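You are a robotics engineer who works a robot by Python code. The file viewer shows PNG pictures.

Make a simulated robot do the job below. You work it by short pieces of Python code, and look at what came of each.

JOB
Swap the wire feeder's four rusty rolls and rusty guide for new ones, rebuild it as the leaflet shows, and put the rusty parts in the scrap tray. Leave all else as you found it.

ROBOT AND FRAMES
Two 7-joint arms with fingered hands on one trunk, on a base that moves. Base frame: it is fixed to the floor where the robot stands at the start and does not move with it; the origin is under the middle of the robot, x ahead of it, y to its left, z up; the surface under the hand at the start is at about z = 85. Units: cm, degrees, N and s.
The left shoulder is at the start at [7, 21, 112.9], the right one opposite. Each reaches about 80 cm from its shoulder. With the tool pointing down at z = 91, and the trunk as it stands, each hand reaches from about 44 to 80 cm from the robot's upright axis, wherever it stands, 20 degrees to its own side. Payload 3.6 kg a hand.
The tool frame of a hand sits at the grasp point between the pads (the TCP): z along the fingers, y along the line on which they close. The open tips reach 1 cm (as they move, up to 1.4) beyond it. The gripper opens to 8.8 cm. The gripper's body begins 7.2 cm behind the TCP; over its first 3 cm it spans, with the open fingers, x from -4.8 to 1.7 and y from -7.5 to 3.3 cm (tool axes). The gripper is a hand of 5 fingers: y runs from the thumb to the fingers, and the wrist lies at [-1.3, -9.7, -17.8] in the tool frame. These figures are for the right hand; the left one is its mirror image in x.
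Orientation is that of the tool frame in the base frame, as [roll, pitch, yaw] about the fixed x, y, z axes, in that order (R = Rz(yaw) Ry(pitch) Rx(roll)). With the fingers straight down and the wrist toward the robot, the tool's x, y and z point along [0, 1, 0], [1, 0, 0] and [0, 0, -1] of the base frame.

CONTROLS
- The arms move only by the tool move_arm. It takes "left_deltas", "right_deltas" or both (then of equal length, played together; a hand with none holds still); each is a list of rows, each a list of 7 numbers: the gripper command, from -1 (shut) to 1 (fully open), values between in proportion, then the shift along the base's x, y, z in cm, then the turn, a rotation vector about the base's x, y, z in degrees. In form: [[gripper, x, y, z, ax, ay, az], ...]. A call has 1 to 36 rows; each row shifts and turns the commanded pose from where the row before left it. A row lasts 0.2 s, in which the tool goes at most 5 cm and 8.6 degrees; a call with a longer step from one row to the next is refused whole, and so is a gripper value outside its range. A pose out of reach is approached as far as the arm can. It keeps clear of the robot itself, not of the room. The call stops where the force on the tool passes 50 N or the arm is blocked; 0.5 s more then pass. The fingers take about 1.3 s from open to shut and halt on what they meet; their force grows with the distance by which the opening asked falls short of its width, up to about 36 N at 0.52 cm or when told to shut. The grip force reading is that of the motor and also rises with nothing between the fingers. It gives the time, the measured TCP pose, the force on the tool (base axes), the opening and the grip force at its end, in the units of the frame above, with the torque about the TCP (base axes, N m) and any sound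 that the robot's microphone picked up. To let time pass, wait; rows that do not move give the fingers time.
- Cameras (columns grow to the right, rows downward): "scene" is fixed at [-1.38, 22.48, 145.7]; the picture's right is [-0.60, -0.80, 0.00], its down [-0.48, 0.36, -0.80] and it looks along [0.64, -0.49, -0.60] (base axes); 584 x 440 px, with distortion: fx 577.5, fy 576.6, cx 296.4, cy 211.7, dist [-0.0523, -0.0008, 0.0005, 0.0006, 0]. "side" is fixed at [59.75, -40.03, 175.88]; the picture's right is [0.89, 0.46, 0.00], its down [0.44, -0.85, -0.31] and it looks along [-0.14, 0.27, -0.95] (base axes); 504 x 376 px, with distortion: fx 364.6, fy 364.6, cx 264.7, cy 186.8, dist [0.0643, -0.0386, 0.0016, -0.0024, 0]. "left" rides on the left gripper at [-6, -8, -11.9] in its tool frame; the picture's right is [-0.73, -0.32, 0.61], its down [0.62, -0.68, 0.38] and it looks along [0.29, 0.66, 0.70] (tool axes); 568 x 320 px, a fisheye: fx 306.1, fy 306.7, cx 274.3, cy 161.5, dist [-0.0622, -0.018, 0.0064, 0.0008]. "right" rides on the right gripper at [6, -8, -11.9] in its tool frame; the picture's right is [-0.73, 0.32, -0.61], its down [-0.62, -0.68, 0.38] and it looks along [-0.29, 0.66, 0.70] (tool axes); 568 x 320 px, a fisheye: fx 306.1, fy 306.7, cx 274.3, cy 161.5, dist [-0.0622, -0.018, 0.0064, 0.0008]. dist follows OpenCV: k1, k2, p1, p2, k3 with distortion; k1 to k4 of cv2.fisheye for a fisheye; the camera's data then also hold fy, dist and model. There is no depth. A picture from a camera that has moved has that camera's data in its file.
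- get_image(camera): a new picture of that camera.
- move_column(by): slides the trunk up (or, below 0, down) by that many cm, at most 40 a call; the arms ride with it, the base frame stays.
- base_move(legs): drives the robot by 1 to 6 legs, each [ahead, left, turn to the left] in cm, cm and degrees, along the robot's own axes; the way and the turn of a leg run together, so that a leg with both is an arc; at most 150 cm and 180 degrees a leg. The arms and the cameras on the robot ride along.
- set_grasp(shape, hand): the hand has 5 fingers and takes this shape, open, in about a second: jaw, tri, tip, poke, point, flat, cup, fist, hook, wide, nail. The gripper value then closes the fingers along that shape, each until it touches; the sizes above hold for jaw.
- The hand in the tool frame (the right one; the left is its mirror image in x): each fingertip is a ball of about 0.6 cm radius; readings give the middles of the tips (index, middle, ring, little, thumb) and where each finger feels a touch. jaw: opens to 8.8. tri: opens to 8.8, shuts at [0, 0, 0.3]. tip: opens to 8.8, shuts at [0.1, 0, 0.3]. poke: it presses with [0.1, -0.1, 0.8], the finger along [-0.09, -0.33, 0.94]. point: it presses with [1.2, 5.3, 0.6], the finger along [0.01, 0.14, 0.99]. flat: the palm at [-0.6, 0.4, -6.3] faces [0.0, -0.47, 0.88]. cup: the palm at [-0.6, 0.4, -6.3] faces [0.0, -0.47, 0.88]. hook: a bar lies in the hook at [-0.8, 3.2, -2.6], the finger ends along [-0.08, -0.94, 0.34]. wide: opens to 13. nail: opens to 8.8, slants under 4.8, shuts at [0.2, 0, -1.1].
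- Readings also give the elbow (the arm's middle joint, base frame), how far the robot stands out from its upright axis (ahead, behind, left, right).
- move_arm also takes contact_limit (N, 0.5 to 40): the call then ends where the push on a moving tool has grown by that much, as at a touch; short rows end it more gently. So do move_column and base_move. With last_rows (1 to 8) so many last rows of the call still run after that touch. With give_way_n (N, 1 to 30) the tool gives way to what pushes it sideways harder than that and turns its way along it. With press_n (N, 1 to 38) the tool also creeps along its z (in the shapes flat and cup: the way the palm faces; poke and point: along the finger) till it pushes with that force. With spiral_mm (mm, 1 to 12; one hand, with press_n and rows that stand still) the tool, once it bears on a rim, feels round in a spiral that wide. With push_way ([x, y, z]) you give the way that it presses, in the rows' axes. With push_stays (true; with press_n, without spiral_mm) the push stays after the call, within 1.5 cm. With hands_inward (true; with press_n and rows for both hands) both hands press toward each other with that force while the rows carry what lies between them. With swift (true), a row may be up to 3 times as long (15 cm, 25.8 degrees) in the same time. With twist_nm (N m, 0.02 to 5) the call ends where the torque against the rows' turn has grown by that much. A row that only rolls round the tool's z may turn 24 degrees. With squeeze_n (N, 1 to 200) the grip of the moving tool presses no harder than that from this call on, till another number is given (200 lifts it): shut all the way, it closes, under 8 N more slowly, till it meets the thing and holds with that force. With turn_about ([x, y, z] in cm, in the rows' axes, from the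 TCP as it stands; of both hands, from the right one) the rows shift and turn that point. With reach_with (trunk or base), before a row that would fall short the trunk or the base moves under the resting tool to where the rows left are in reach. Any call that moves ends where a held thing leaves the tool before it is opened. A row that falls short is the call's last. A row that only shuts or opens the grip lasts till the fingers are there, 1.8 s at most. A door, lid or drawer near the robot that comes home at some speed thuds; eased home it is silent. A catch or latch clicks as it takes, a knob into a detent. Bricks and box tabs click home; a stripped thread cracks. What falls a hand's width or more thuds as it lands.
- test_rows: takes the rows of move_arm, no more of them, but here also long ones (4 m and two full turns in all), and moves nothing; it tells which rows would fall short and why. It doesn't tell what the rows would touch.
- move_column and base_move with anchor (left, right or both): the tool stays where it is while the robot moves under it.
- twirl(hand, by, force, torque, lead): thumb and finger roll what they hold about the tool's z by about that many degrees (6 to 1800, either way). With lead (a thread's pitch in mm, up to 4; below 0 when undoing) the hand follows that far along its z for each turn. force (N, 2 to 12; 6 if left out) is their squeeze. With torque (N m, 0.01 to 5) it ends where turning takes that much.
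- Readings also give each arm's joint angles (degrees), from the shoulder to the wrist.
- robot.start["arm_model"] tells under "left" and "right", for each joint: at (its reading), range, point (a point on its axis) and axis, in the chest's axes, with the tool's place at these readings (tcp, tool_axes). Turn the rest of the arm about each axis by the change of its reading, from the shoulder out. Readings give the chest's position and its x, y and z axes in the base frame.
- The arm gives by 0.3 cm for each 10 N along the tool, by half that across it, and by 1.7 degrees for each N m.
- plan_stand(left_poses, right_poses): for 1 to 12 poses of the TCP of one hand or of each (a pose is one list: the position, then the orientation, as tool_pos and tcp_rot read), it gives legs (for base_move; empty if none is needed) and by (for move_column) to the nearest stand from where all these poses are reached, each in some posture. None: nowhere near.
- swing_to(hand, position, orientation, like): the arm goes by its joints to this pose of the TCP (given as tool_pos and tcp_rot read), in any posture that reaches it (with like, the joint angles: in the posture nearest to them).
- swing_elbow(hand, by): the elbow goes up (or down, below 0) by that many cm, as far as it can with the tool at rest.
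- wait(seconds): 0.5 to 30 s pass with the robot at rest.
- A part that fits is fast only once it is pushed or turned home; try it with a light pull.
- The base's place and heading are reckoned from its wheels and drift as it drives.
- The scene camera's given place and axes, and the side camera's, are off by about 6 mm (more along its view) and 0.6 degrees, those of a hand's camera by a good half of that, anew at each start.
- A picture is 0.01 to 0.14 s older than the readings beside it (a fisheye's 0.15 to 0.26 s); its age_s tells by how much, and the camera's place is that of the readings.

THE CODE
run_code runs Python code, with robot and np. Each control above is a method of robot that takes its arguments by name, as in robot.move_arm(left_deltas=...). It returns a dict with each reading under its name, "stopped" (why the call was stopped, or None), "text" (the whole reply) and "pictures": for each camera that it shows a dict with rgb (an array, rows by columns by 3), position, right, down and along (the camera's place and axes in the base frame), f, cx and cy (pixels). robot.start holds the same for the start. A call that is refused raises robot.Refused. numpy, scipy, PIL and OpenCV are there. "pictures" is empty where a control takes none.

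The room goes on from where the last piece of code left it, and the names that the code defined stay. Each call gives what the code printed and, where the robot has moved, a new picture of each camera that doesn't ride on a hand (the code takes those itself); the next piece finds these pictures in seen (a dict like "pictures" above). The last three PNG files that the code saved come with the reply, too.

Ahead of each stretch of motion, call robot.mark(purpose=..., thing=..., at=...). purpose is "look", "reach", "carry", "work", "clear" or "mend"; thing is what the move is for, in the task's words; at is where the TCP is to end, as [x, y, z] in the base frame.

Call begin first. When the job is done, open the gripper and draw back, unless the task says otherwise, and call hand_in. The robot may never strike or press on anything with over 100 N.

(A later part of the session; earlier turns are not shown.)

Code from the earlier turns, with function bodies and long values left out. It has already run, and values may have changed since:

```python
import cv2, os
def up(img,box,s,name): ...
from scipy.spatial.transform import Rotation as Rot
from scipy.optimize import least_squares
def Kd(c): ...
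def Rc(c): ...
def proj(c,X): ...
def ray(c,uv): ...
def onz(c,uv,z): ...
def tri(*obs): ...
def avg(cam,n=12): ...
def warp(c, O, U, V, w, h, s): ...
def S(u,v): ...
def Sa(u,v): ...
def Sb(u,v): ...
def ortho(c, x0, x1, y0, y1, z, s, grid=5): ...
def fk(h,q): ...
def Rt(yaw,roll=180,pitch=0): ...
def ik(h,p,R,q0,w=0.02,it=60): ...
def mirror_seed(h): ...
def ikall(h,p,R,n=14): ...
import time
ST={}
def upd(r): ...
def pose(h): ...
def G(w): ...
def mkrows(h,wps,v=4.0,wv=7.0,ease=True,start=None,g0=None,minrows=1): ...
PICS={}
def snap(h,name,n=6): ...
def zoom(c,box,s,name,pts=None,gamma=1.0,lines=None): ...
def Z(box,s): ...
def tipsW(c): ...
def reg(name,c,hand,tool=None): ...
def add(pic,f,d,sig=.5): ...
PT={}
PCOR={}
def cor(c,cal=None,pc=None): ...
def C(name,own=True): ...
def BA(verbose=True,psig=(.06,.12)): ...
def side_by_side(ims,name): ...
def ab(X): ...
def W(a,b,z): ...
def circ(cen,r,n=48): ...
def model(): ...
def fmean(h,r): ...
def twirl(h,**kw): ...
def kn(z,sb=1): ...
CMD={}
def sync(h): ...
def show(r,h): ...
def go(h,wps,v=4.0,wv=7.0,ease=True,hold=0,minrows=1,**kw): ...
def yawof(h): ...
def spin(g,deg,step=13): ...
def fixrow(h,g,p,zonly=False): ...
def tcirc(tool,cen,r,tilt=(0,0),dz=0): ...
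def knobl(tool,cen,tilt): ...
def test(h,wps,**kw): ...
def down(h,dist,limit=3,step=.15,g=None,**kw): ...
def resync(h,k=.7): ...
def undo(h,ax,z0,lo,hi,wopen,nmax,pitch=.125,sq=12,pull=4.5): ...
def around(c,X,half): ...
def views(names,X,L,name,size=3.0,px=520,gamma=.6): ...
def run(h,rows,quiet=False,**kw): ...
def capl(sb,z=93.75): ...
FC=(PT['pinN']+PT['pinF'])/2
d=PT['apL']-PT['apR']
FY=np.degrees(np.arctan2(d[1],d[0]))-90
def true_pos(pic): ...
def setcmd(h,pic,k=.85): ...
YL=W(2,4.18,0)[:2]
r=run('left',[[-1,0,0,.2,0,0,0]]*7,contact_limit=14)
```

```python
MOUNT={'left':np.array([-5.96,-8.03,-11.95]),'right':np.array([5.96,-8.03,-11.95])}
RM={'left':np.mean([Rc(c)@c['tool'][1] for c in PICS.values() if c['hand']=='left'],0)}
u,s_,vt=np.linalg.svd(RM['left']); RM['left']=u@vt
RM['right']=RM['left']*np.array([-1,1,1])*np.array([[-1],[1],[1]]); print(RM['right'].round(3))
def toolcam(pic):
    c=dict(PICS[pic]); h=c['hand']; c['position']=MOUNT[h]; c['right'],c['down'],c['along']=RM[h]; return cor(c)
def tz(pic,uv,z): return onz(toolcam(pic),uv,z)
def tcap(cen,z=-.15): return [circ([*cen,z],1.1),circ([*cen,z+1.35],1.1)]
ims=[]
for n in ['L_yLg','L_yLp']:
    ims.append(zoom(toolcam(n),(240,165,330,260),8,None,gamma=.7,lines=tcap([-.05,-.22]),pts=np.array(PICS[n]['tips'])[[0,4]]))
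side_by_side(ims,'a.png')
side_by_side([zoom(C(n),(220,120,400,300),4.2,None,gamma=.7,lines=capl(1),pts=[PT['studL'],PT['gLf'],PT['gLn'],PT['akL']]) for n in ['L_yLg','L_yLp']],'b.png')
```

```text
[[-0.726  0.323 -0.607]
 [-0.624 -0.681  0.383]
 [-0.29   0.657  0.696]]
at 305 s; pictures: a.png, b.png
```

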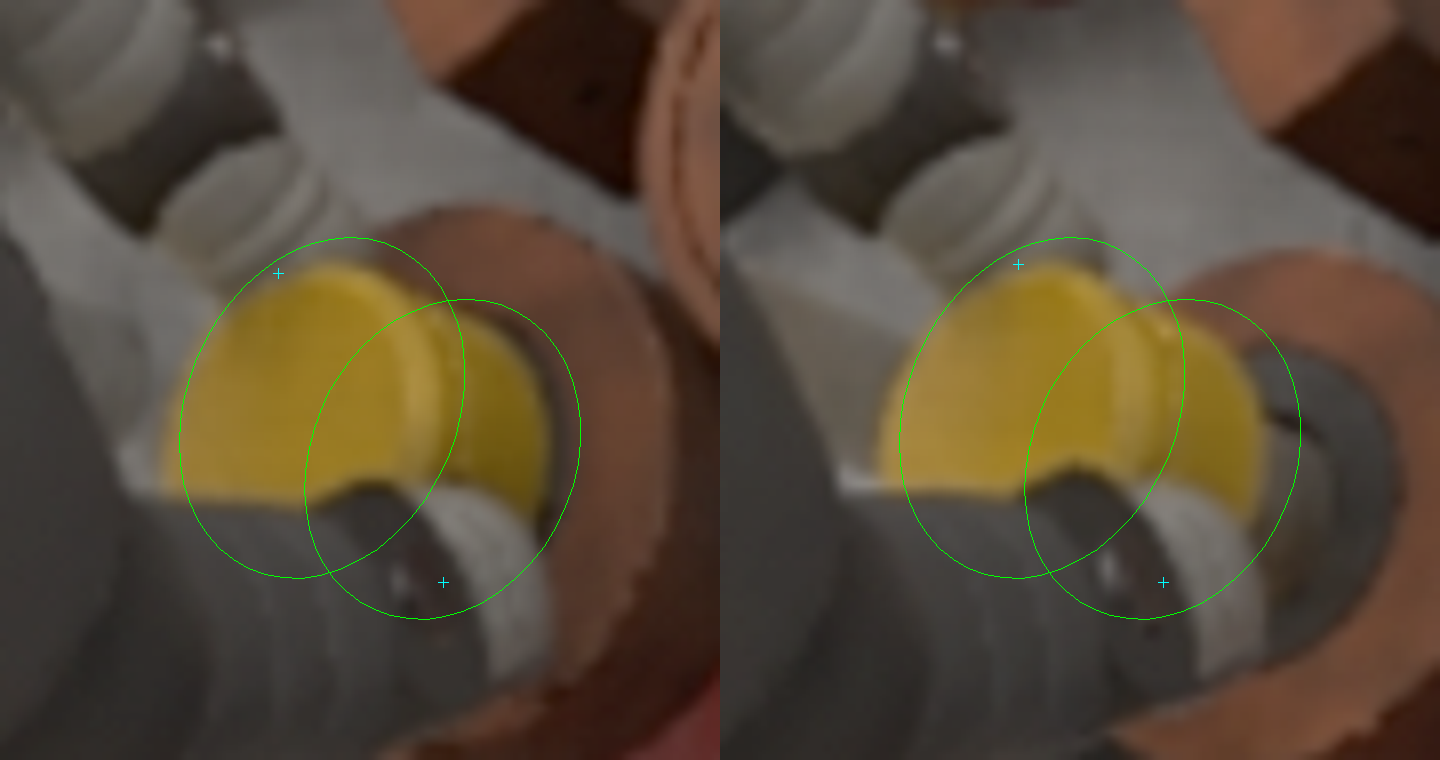

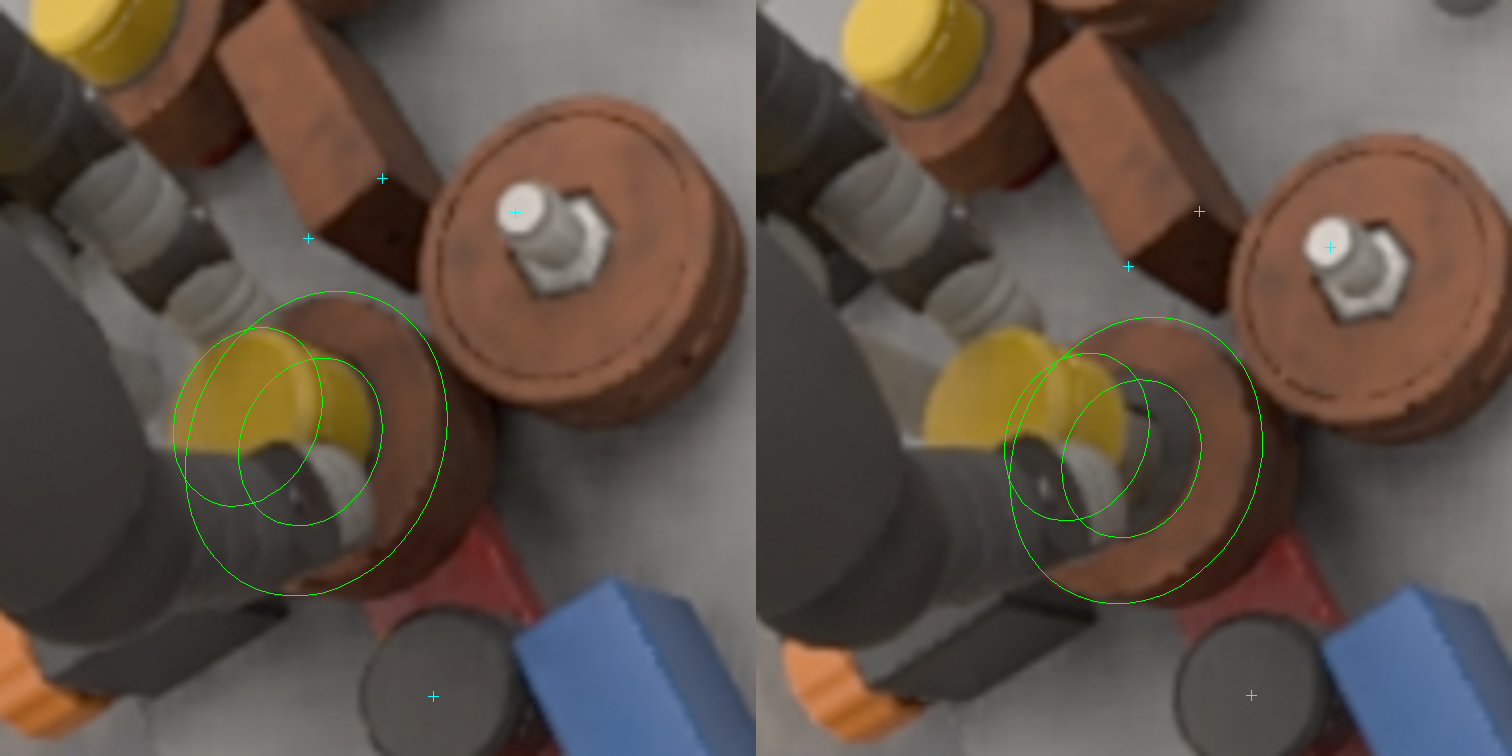

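```python
resync('left',.8)
robot.mark(purpose='carry',thing='left yellow cap, to the parts board',at=[34.5,13.6,88.4])
p=CMD['left'][0]
wp=[(p+[0,0,2.0],None),([40,-3,97.5],Rt(12)),([35.2,11,93.5],Rt(10)),([34.5,13.6,91.3],Rt(9)),([34.5,13.6,89.1],Rt(9))]
test('left',wp+[([34.5,13.6,88.0],None)])
r=go('left',wp)
snap('left','L_parkD'); zoom(C('L_parkD'),(0,0,568,320),2.5,'a.png',gamma=.8,pts=[PT[k] for k in ['sl1','sl2','peg1','peg0','sl3','roll1']])
snap('scene','s6',8); zoom(C('s6'),(275,225,385,330),10,'b.png',gamma=.7)
```

```text
every row is in reach
t 306.1 stop stopped in row 6 (left hand): the held thing left the tool; the comman pos [39.57, -1.36, 96.78] rot [179.9, -0.5, 11.8] F [0.6, -0.4, 0.4] T [0.06, 0.09, -0.01] w 0.0 ff 7.3 q [90, 29, -108, 98, 96, -35, -14]
  >> ['heard: thud']
at 307 s; pictures: scene, side, a.png, b.png
```

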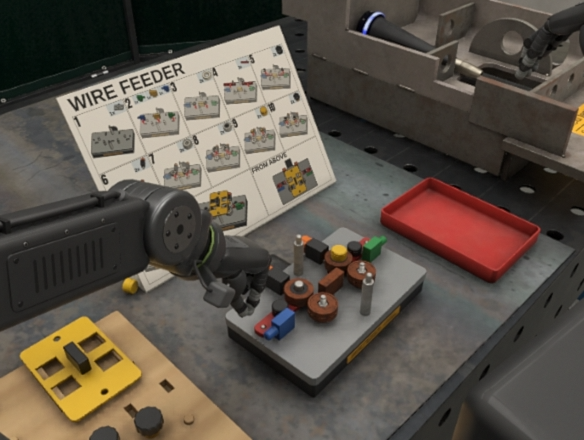

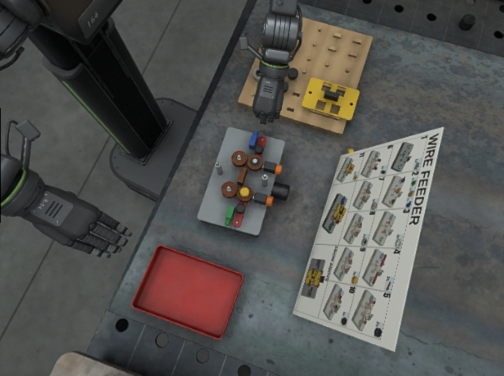

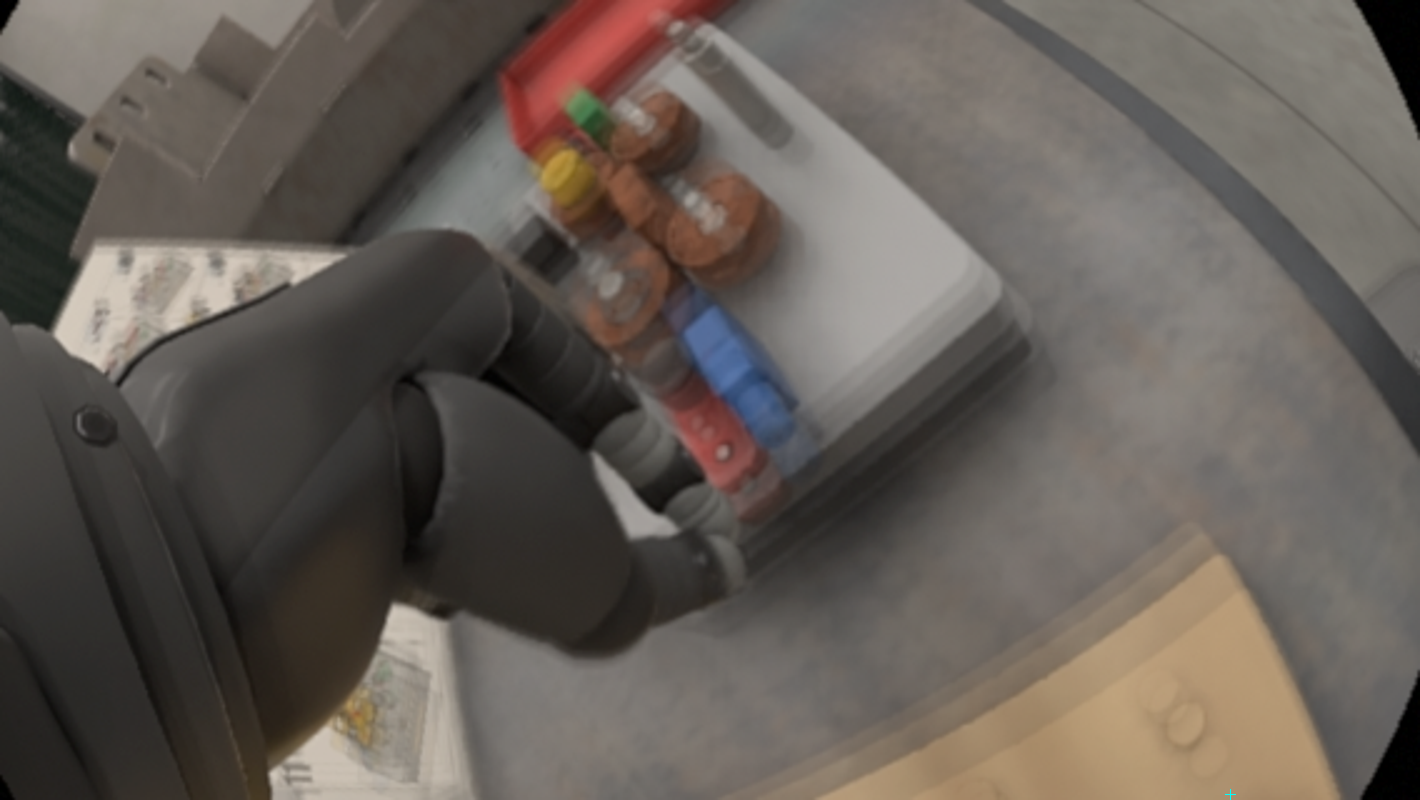

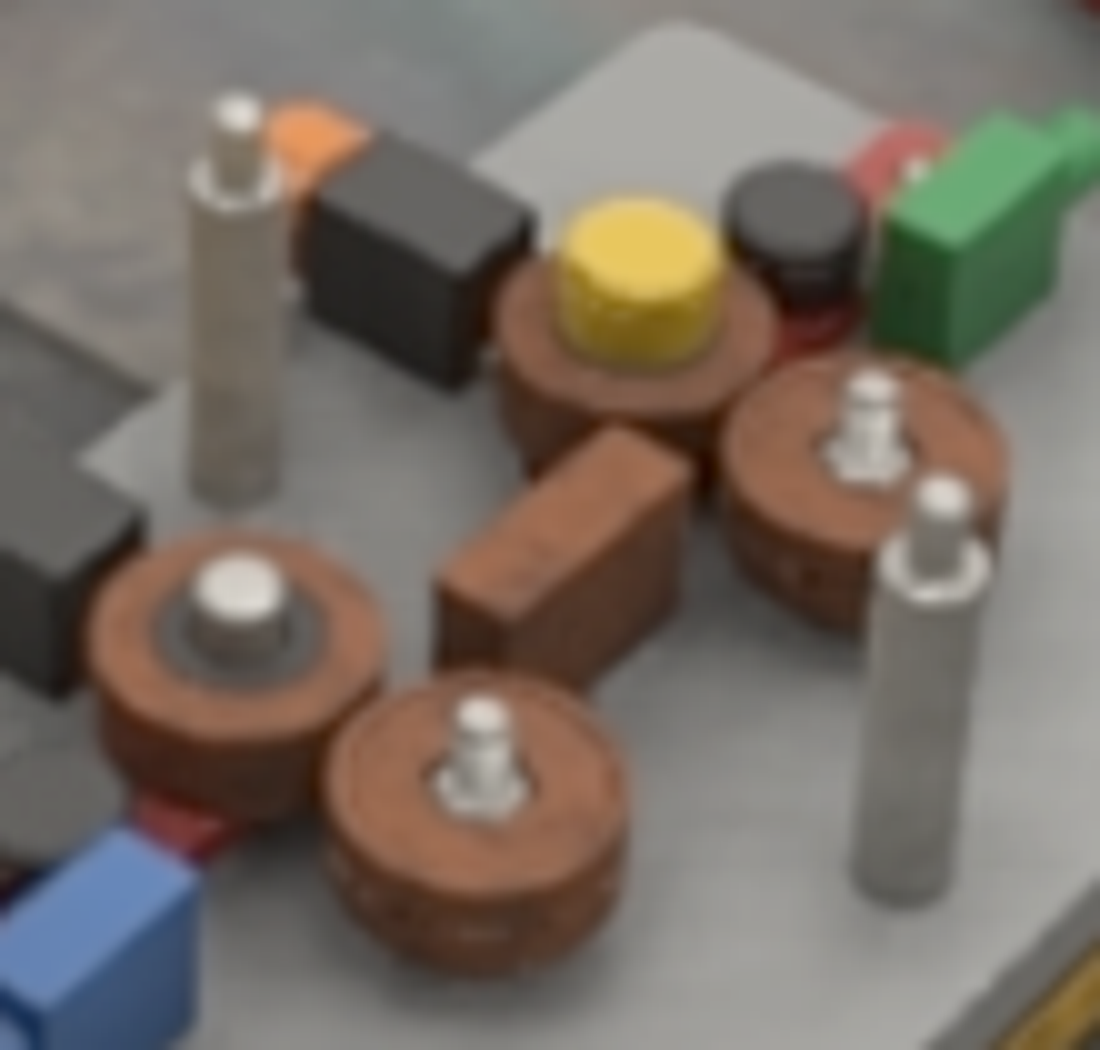

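```python
def snap(h,name,n=6):
    for i in range(3):
        time.sleep(.12); robot.get_image(camera=h)
    c=avg(h,n); c['tool']=pose(h) if h in('left','right') else None; c['hand']=h; c['tips']=ST.get(h+'_fingertips'); PICS[name]=c; return c
snap('scene','s7',10); snap('side','d7',10); snap('right','R7',10); snap('left','L7')
side_by_side([zoom(C('s7'),(90,240,180,320),9,None,gamma=.8),zoom(C('d7'),(320,125,380,185),12,None,gamma=.8)],'a.png')
zoom(C('L7'),(0,0,568,320),2.5,'b.png',gamma=.8)
zoom(C('R7'),(0,0,568,320),2.5,'c.png',gamma=.8)
```

```text
at 307 s; pictures: a.png, b.png, c.png
```

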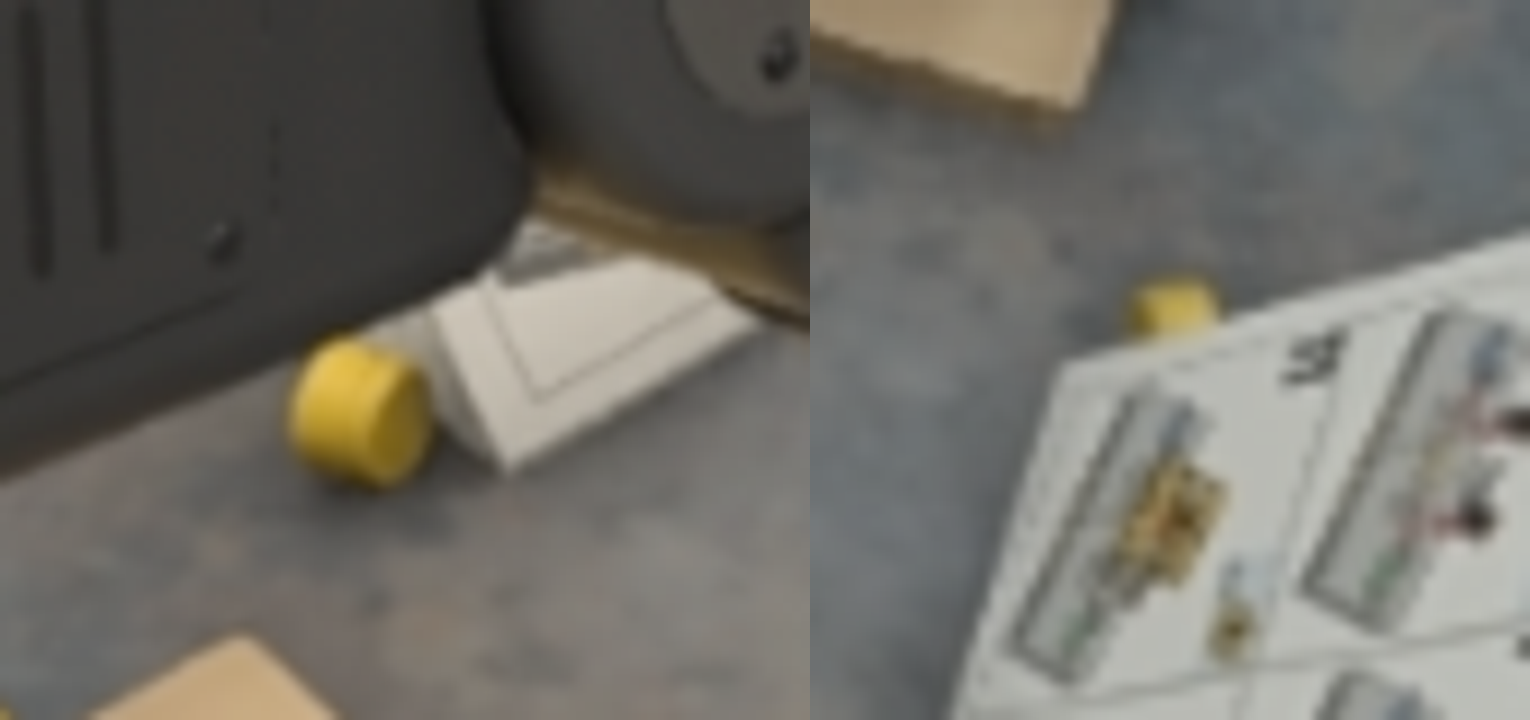

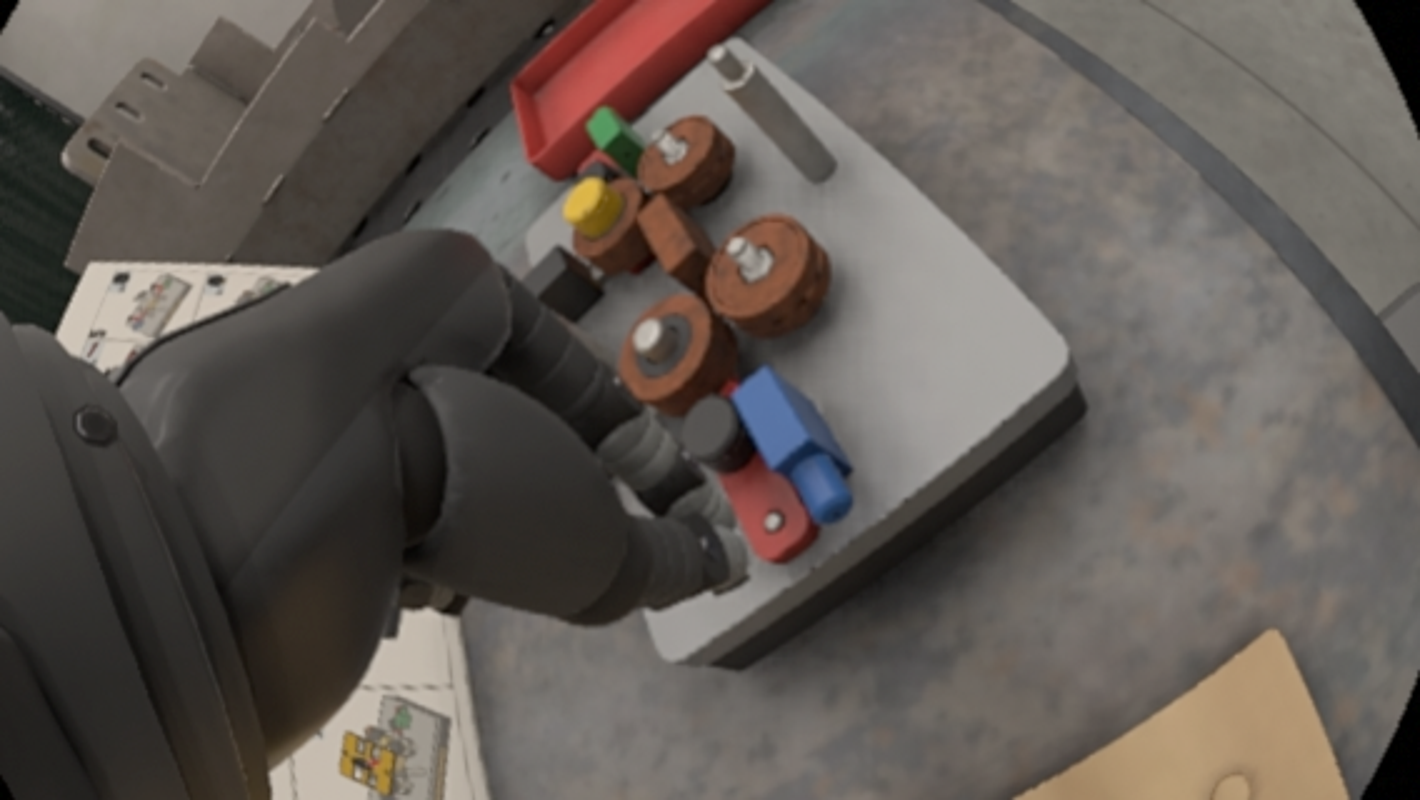

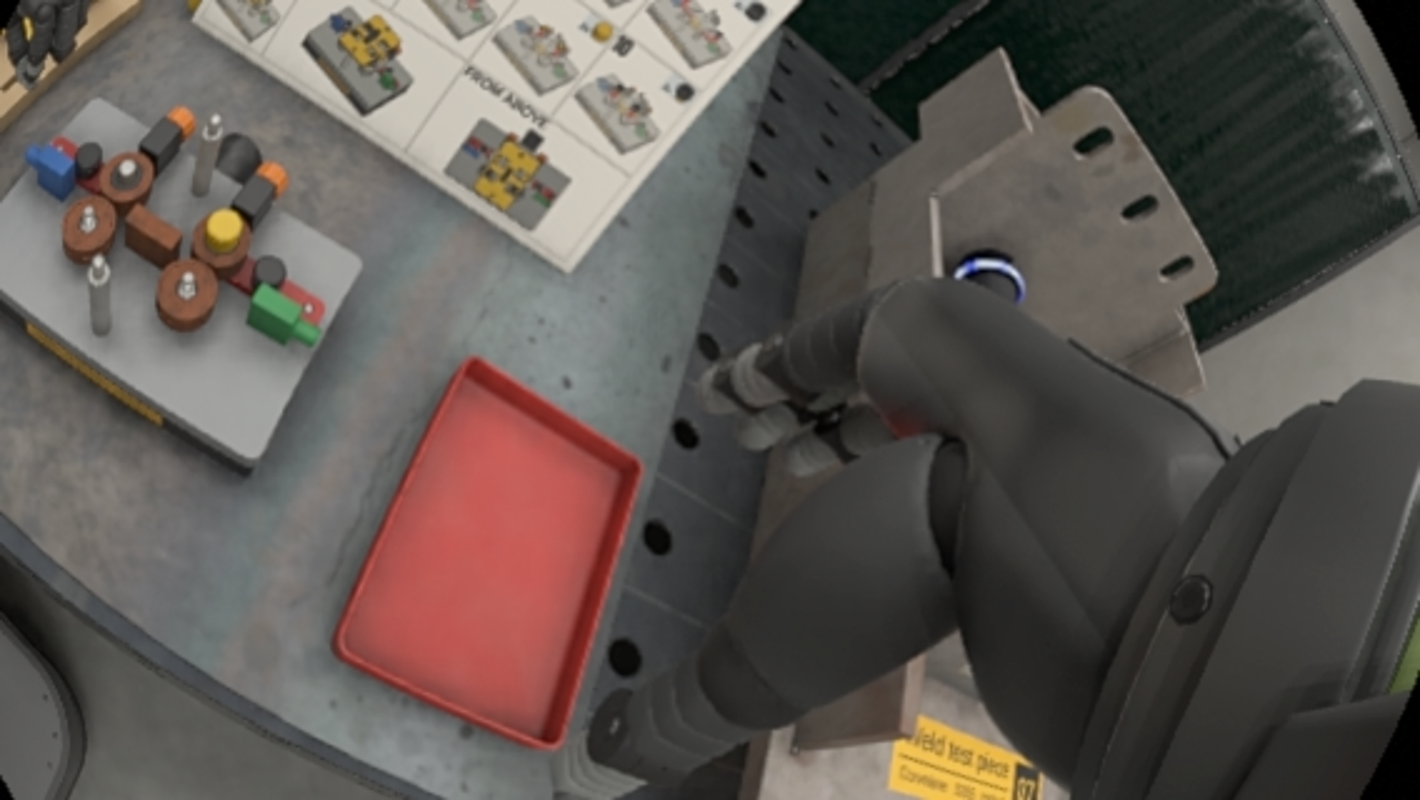

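```python
def ymask(c,box):
    a=c['rgb'][box[1]:box[3],box[0]:box[2]].astype(float); return np.clip(((a[...,0]+a[...,1])/2-a[...,2])/(a.sum(2)/3+10)*1.25-.12,0,1)
def cylpts(cen,ax,r,h,n=32):
    ax=np.array(ax,float); ax/=np.linalg.norm(ax); u=np.cross(ax,[0,0,1] if abs(ax[2])<.9 else [1,0,0]); u/=np.linalg.norm(u); v=np.cross(ax,u)
    t=np.linspace(0,2*np.pi,n+1)[:,None]; ring=r*(np.cos(t)*u+np.sin(t)*v)
    return [np.array(cen)+ax*h/2+ring,np.array(cen)-ax*h/2+ring]
def render_hull(c,box,P,ss=8):
    u=proj(c,P); im=np.zeros(((box[3]-box[1])*ss,(box[2]-box[0])*ss),np.uint8)
    q=((u-[box[0],box[1]]+.5)*ss-.5); hull=cv2.convexHull((q*16).astype(np.int32)); cv2.fillConvexPoly(im,hull,255,cv2.LINE_AA,4)
    return cv2.GaussianBlur(cv2.resize(im,None,fx=1/ss,fy=1/ss,interpolation=cv2.INTER_AREA)/255.,(0,0),.7)
box=(117,272,145,299); c=C('s7'); M=np.clip(ymask(c,box)*1.3,0,1)
for k in ['lBL','lBR','lTL','bFR']: print(k,PT[k].round(2))
for zt in (85.2,85.5):
    def fun(x): return (render_hull(c,box,np.vstack(cylpts([x[0],x[1],zt+1.1],[np.cos(x[2]),np.sin(x[2]),0],1.08,1.35)))-M).ravel()
    s=least_squares(fun,[62.5,5.3,np.radians(170)],diff_step=None,x_scale=[1,1,1],jac=lambda x:np.array([(fun(x+d)-fun(x-d))/.06 for d in np.eye(3)*.03]).T)
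    print(zt,s.x[:2].round(2),np.degrees(s.x[2]).round(0),s.cost)
cen=[s.x[0],s.x[1],86.6]; L=cylpts(cen,[np.cos(s.x[2]),np.sin(s.x[2]),0],1.1,1.35)+[np.array([PT['lBL'],PT['lTL']])]
side_by_side([zoom(C('s7'),(105,260,165,305),13,None,gamma=.8,lines=L),zoom(C('d7'),(330,135,375,175),15,None,gamma=.8,lines=L)],'a.png')
zoom(C('scene2'),(70,210,190,310),9,'b.png',gamma=.8,lines=L)
```

```text
lBL [60.68  2.81 85.86]
lBR [ 66.49 -38.68  85.88]
lTL [ 75.52   4.99 111.83]
bFR [58.33  8.22 86.98]
85.2 [62.77  4.45] 165.0 4.468354552495038
85.5 [62.45  4.54] 164.0 4.31289377551612
at 307 s; pictures: a.png, b.png
```

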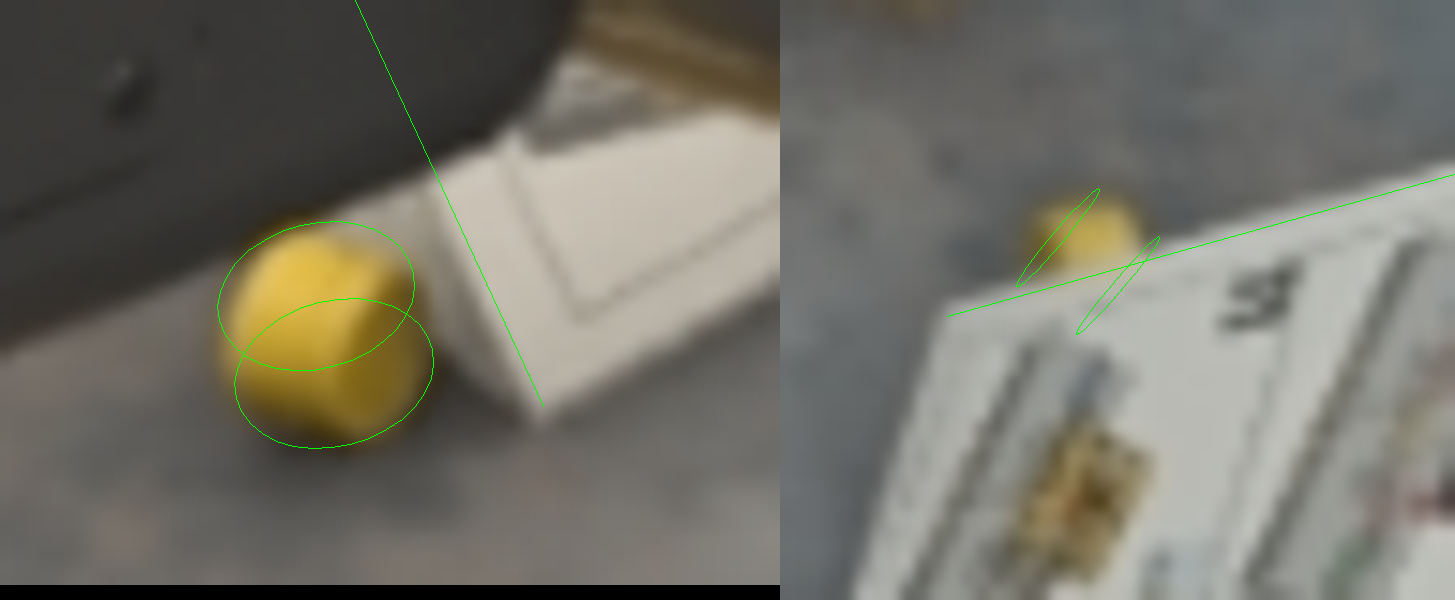

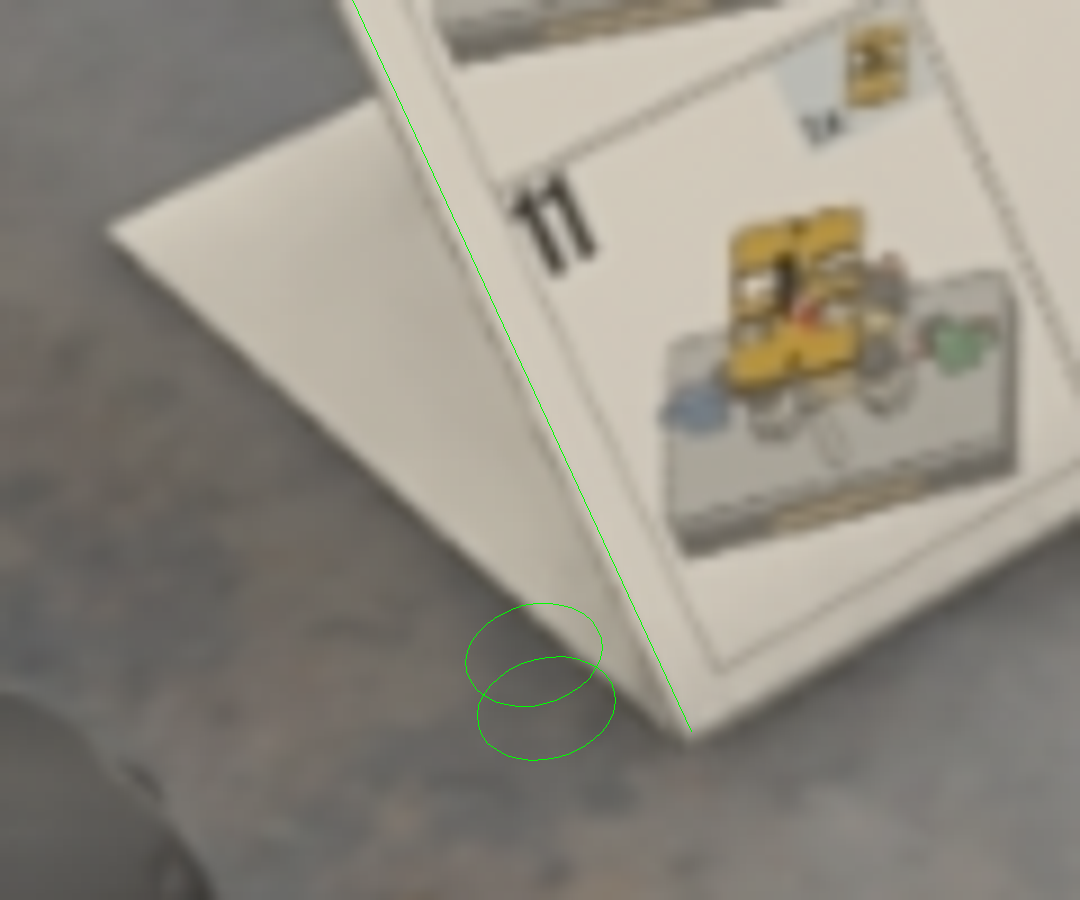

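```python
for zt in (85.2,85.5):
    def fun(x): return (render_hull(C('s7'),box,np.vstack(cylpts([x[0],x[1],zt+1.1],[np.cos(x[2]),np.sin(x[2]),0],1.08,1.35)))-M).ravel()
    s=least_squares(fun,[62.5,4.5,np.radians(208)],jac=lambda x:np.array([(fun(x+d)-fun(x-d))/.06 for d in np.eye(3)*.03]).T)
    print(zt,s.x[:2].round(2),np.degrees(s.x[2]).round(0),s.cost)
L=cylpts([s.x[0],s.x[1],86.6],[np.cos(s.x[2]),np.sin(s.x[2]),0],1.1,1.35)
side_by_side([zoom(C('s7'),(105,260,165,305),13,None,gamma=.8,lines=L),zoom(C('d7'),(330,135,375,175),15,None,gamma=.8,lines=L)],'a.png')
def Rtilt(yaw,phi,psi=0):
    # phi>0: fingers point toward +x_tool side (camera side down, left hand); psi: about x_tool
    return Rt(yaw)@Rot.from_euler('y',phi,degrees=True).as_matrix()@Rot.from_euler('x',psi,degrees=True).as_matrix()
def handpts(w,h='left'):
    P=[]
    def seg(a,b,r0,r1,n=5):
        for t in np.linspace(0,1,n): P.append([*(np.array(a)*(1-t)+np.array(b)*t),r0*(1-t)+r1*t])
    a=w/2
    seg([0,a+.55,.3],[-.2,a+1,-1],.6,.7); seg([-.2,a+1,-1],[-.4,max(a+1.4,2.8),-3],.7,.8); seg([-.4,max(a+1.4,2.8),-3],[-.8,2.5,-6.5],.8,1.0)
    seg([0,-a-.6,.2],[0,-a-1.3,-1.2],.65,.85); seg([0,-a-1.3,-1.2],[-.2,-max(3,a+.8),-4],.85,1.2); seg([-.2,-max(3,a+.8),-4],[-.3,-2.8,-8],1.2,1.7)
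    for x,z in [(.9,-3.2),(2.3,-3.6),(3.6,-4.2)]: seg([x,2.6,z-.5],[x,.6,z],.8,.75,3); seg([x,2.6,z-.5],[x,2.2,-7],.8,1,3)
    for x in (-.5,3.4): seg([x,1.8,-8],[x,-6,-9.5],1.4,1.4)
    P.append([-6.2,-8.4,-12.3,2.4]); P.append([1.3,-9.7,-17.8,5]); P.append([1.3,-6,-12,4.2])
    P=np.array(P,float)
    if h=='right': P[:,0]*=-1
    return P
def dbox(X,cen,half,R=np.eye(3)):
    q=np.abs((X-np.array(cen))@R)-np.array(half); return np.linalg.norm(np.maximum(q,0),axis=1)+np.minimum(q.max(1),0)
def dcyl(X,cen,r,ztop): 
    a=np.hypot(X[:,0]-cen[0],X[:,1]-cen[1])-r; b=X[:,2]-ztop; return np.hypot(np.maximum(a,0),np.maximum(b,0))+np.minimum(np.maximum(a,b),0)
Rz=lambda d:Rot.from_euler('z',d,degrees=True).as_matrix()
lu=(PT['lBR']-PT['lBL']); lv=PT['lTL']-PT['lBL']; LR=np.array([lu/np.linalg.norm(lu),lv/np.linalg.norm(lv),np.cross(lu,lv)/np.linalg.norm(np.cross(lu,lv))]).T
OBST={'leaflet':lambda X:dbox(X,PT['lBL']+lu/2+lv/2,[np.linalg.norm(lu)/2+.15,np.linalg.norm(lv)/2,.2],LR),'table':lambda X:X[:,2]-85.4,
 'board':lambda X:dbox(X,[41,22.3,86],[15.3,16.3,1.15],Rz(8)),'cover':lambda X:dbox(X,[51.25,15.8,88.2],[7,4.8,.25],Rz(8.5)),'handle':lambda X:dbox(X,[51.25,15.8,89.5],[2,.6,1.2],Rz(8.5)),
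 'kA':lambda X:dcyl(X,[38,12.5],1.5,89.65),'kB':lambda X:dcyl(X,[38.8,17.6],1.5,89.65),'roll1':lambda X:dcyl(X,[30.6,14.1],2,88.9),
 'feeder':lambda X:dbox(X,W(0,0,87.5),[8,13,2.2],Rz(FY)),'fparts':lambda X:dbox(X,W(1,0,91),[2,13.2,1.8],Rz(FY)),'tens':lambda X:dbox(X,W(6.5,0,91),[2.8,5.3,1.9],Rz(FY)),'postF':lambda X:dcyl(X,PT['pinF'],.7,96.8),'postN':lambda X:dcyl(X,PT['pinN'],.7,96.8)}
def clear(p,R,w,h='left',top=3,skip=()):
    H=handpts(w,h); X=H[:,:3]@R.T+p; o=[]
    for k,f in OBST.items():
        if k in skip: continue
        d=f(X)-H[:,3]; o.append((round(float(d.min()),1),k,int(d.argmin())))
    return sorted(o)[:top]
cap=np.array([62.5,4.55,86.55])
for phi in (0,-12,-22):
    R=Rtilt(116,phi); print(phi,R[:,2].round(2),clear(cap-.3*R[:,2],R,2.6,top=4))
    test('left',[([52,4,97],Rtilt(80,phi/2)),(cap-6*R[:,2],R),(cap-.3*R[:,2],R)])
```

```text
85.2 [62.75  4.46] 200.0 4.601972843204902
85.5 [62.43  4.55] 201.0 4.389244647628564
0 [ 0.  0. -1.] [(0.0, 'leaflet', 16), (0.5, 'table', 0), (4.2, 'board', 44), (4.7, 'cover', 44)]
left hand would fall short: row 16, 17, 18 (row 16: the arm is stretched; short by 0.7 cm and 2.0 degrees; the last pose is in reach with the trunk moved by -10.0 cm; with reach_with the robot looks for a place from which the rows are in reach)
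-12 [ 0.09 -0.19 -0.98] [(0.1, 'leaflet', 15), (0.5, 'table', 0), (3.3, 'board', 44), (3.6, 'cover', 44)]
every row is in reach
-22 [ 0.16 -0.34 -0.93] [(0.1, 'leaflet', 15), (0.5, 'table', 0), (2.6, 'board', 44), (2.8, 'cover', 44)]
every row is in reach
at 307 s; pictures: scene, side, a.png
```

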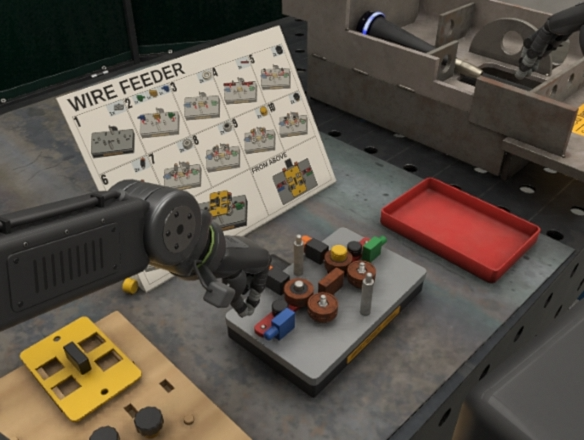

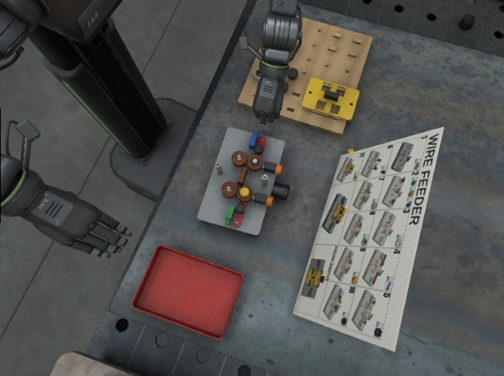

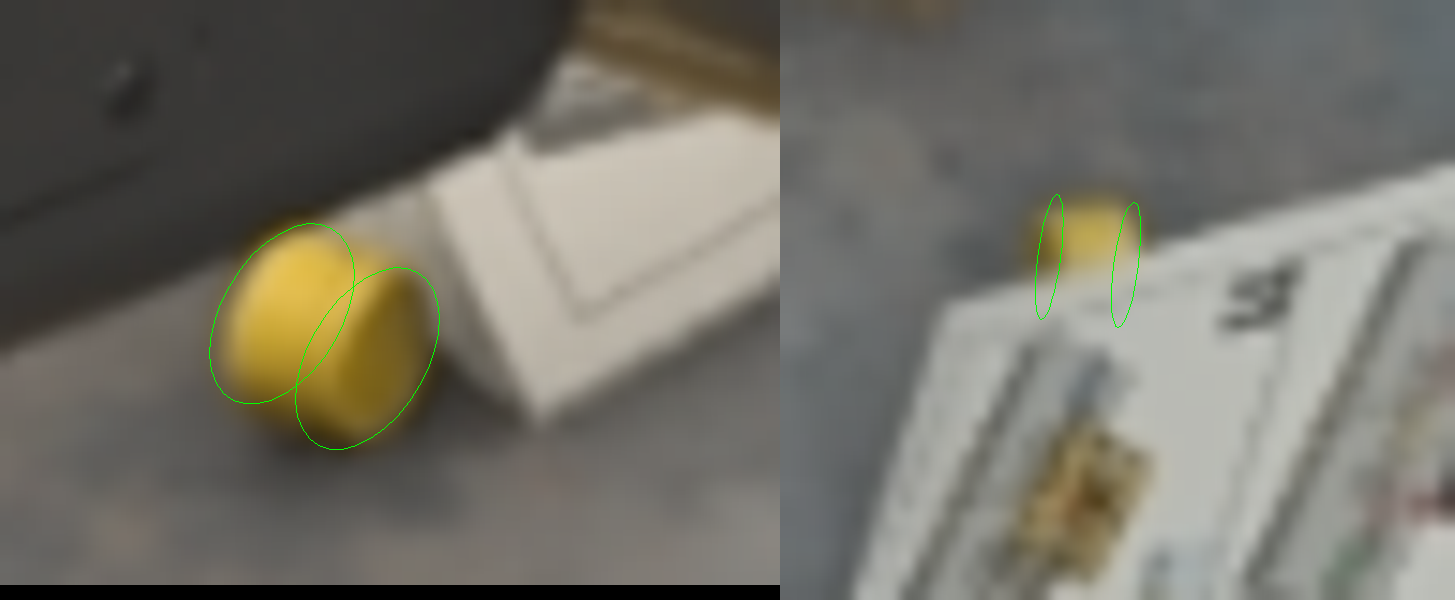

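```python
def pathclear(h,wps,w,skip=(),**kw):
    rows=mkrows(h,wps,start=CMD[h],**kw); p,R=CMD[h]; worst=[]
    for i,r_ in enumerate(rows):
        p=p+r_[1:4]; R=Rot.from_rotvec(np.radians(r_[4:7])).as_matrix()@R
        worst.append(clear(p,R,w,h,1,skip)[0]+(i,))
    print('clearance',sorted(worst)[:3],'rows',len(rows))
sync('left'); CMD['left']=(CMD['left'][0],Rt(11.9))
Rp=Rtilt(112,-20)
hov=cap-4.3*Rp[:,2]+.2*Rp[:,0]
wp=[([51,5,97.5],Rtilt(75,-10),G(2.6)),(hov+[-1.5,.8,1.5],Rtilt(108,-19)),(hov,Rp,G(2.5))]
pathclear('left',wp,2.6); test('left',wp)
robot.mark(purpose='mend',thing='dropped yellow cap, pick it up beside the leaflet',at=cap.round(1).tolist())
r=go('left',wp)
snap('left','L_d1'); L=cylpts(cap,[np.cos(np.radians(202)),np.sin(np.radians(202)),0],1.1,1.35)
zoom(C('L_d1'),(230,110,450,310),6,'a.png',gamma=.8,lines=L,pts=[PT['lBL'],PT['bFR']])
snap('scene','s8',8); zoom(C('s8'),(70,210,190,310),9,'b.png',gamma=.8,lines=L)
```

```text
clearance [(2.6, 'leaflet', 15, 15), (3.1, 'fparts', 0, 0), (3.1, 'leaflet', 0, 14)] rows 16
every row is in reach
t 310.5 stop None pos [61.95, 5.77, 90.67] rot [179.9, 19.2, 111.9] F [-0.3, -0.3, -0.2] T [0.01, 0.01, -0.02] w 2.27 ff 0.0 q [76, 12, -102, 51, 51, -42, 91]
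at 310 s; pictures: scene, side, a.png, b.png
```

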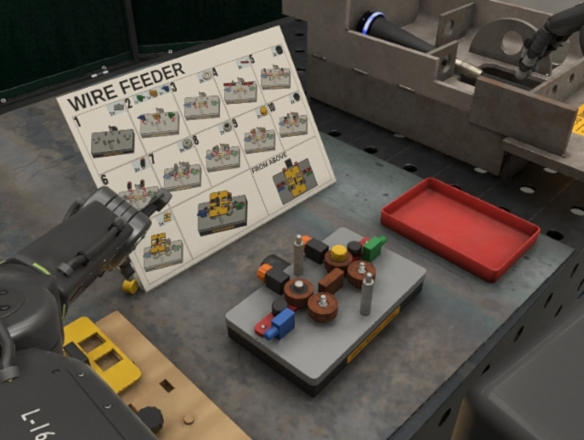

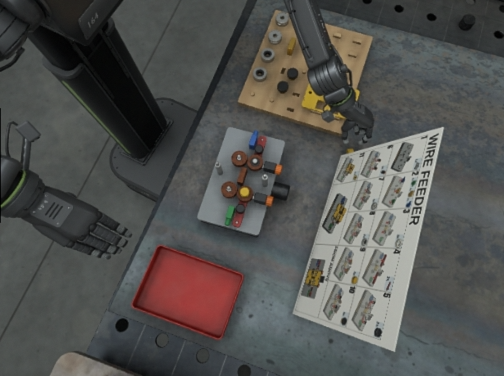

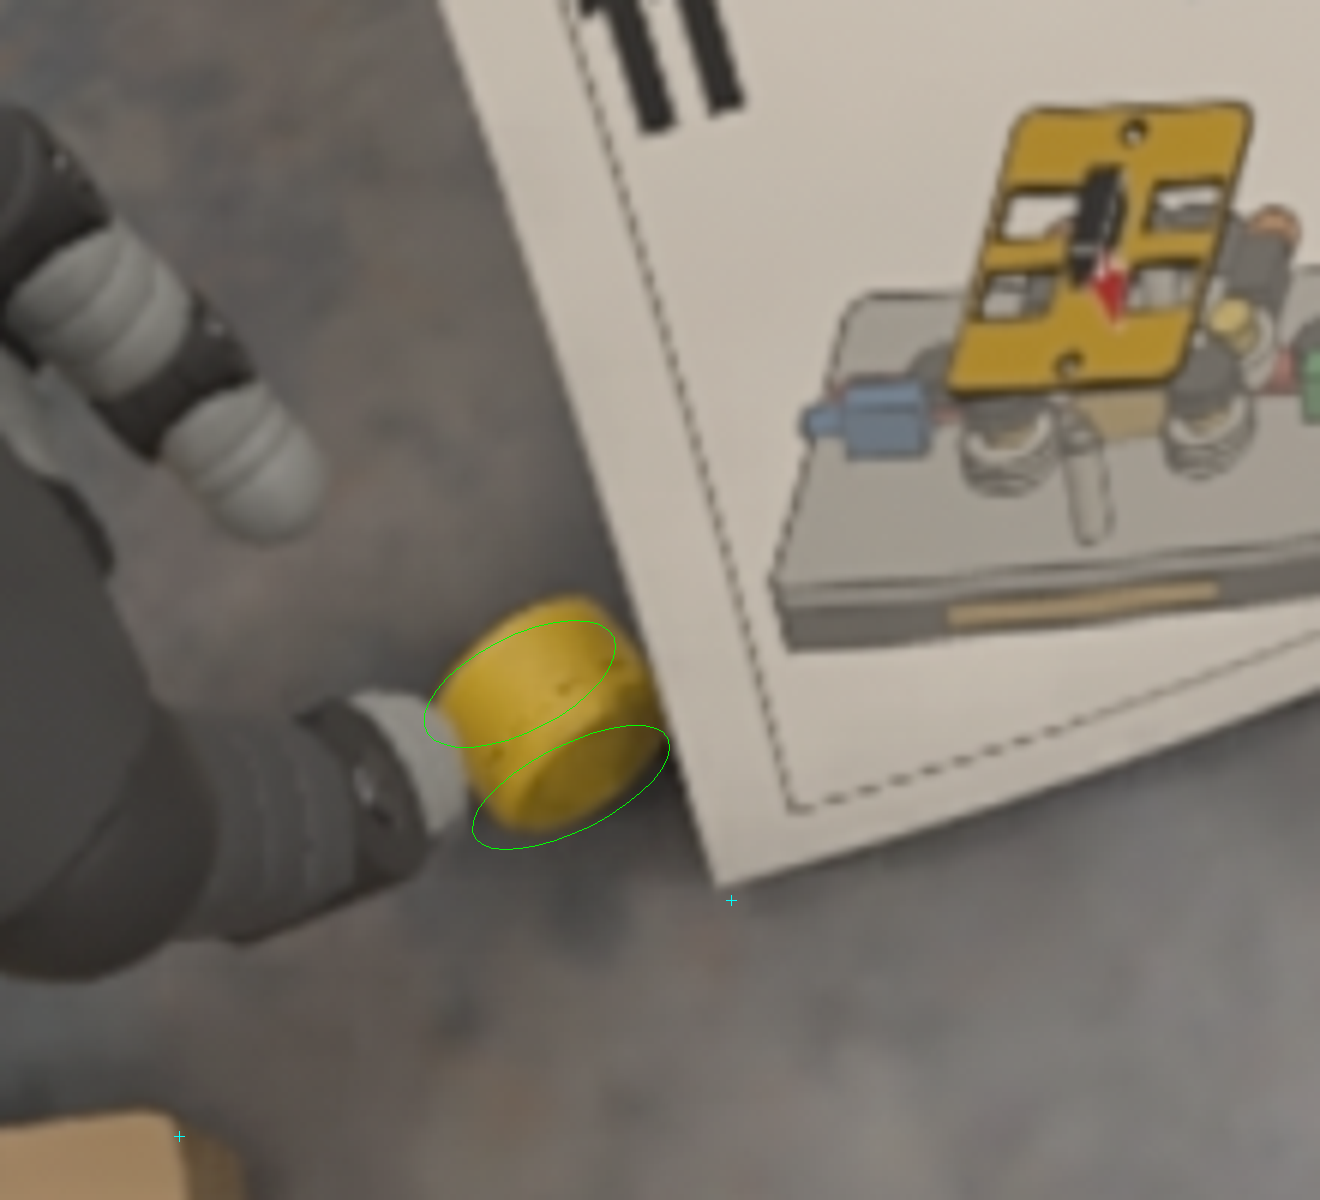

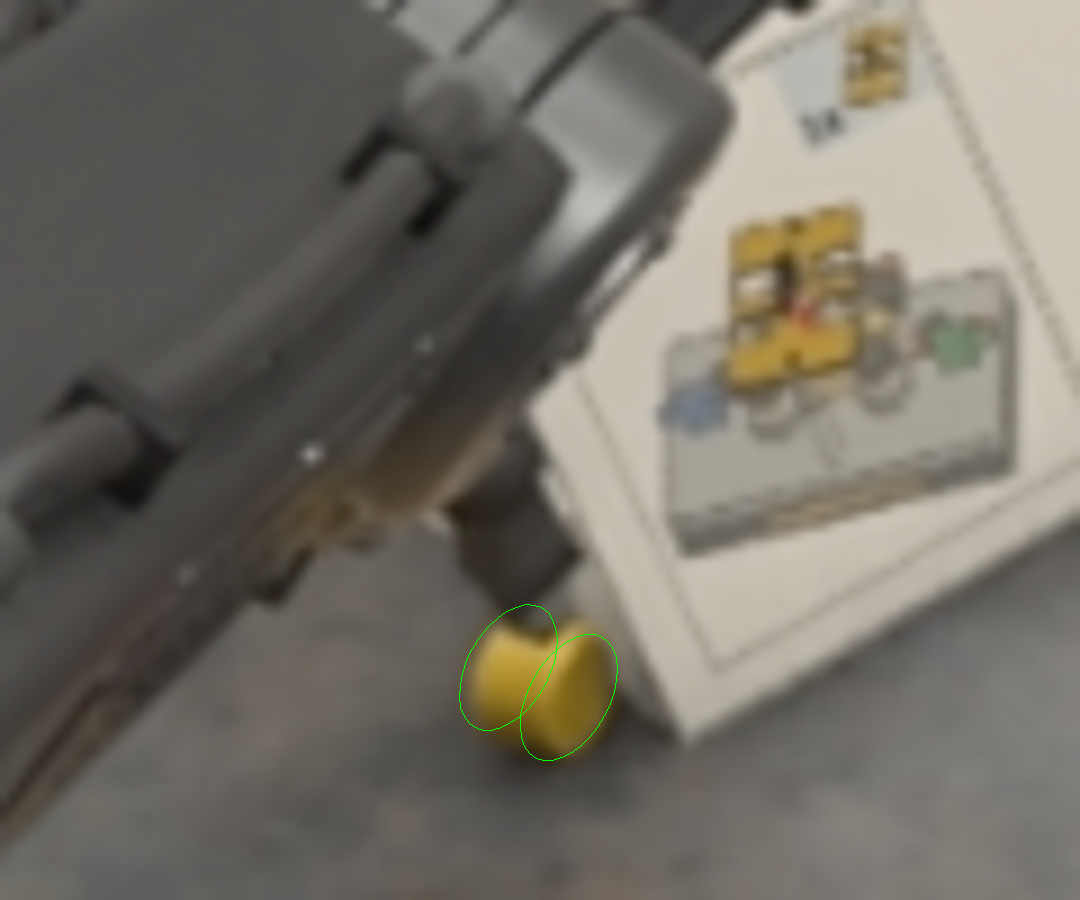

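```python
box2=(295,200,350,258); c=C('L_d1'); M2=np.clip(ymask(c,box2)*1.6-.25,0,1)
def capshape(cen,ax):
    return np.vstack(cylpts(cen,ax,1.08,1.1)+cylpts(cen,ax,.95,1.4))
for zt in (85.3,85.5):
    def fun(x): return (render_hull(c,box2,capshape([x[0],x[1],zt+1.1],[np.cos(x[2]),np.sin(x[2]),0]))-M2).ravel()
    s=least_squares(fun,[62.6,4.6,np.radians(210)],jac=lambda x:np.array([(fun(x+d)-fun(x-d))/.06 for d in np.eye(3)*.03]).T)
    print(zt,s.x[:2].round(2),np.degrees(s.x[2]).round(0),s.cost)
L=cylpts([s.x[0],s.x[1],86.6],[np.cos(s.x[2]),np.sin(s.x[2]),0],1.08,1.35)
zoom(c,(280,190,370,275),12,'a.png',gamma=.8,lines=L)
print(onz(c,Z((230,110),6)(718,886),85.85),CMD['left'][0])
```

```text
85.3 [62.81  4.5 ] 205.0 20.78436337710309
85.5 [62.72  4.46] 207.0 18.02956081662954
[60.86349941  2.94026384 85.85      ] [61.90006766  5.99249532 90.56659197]
at 310 s; pictures: a.png
```

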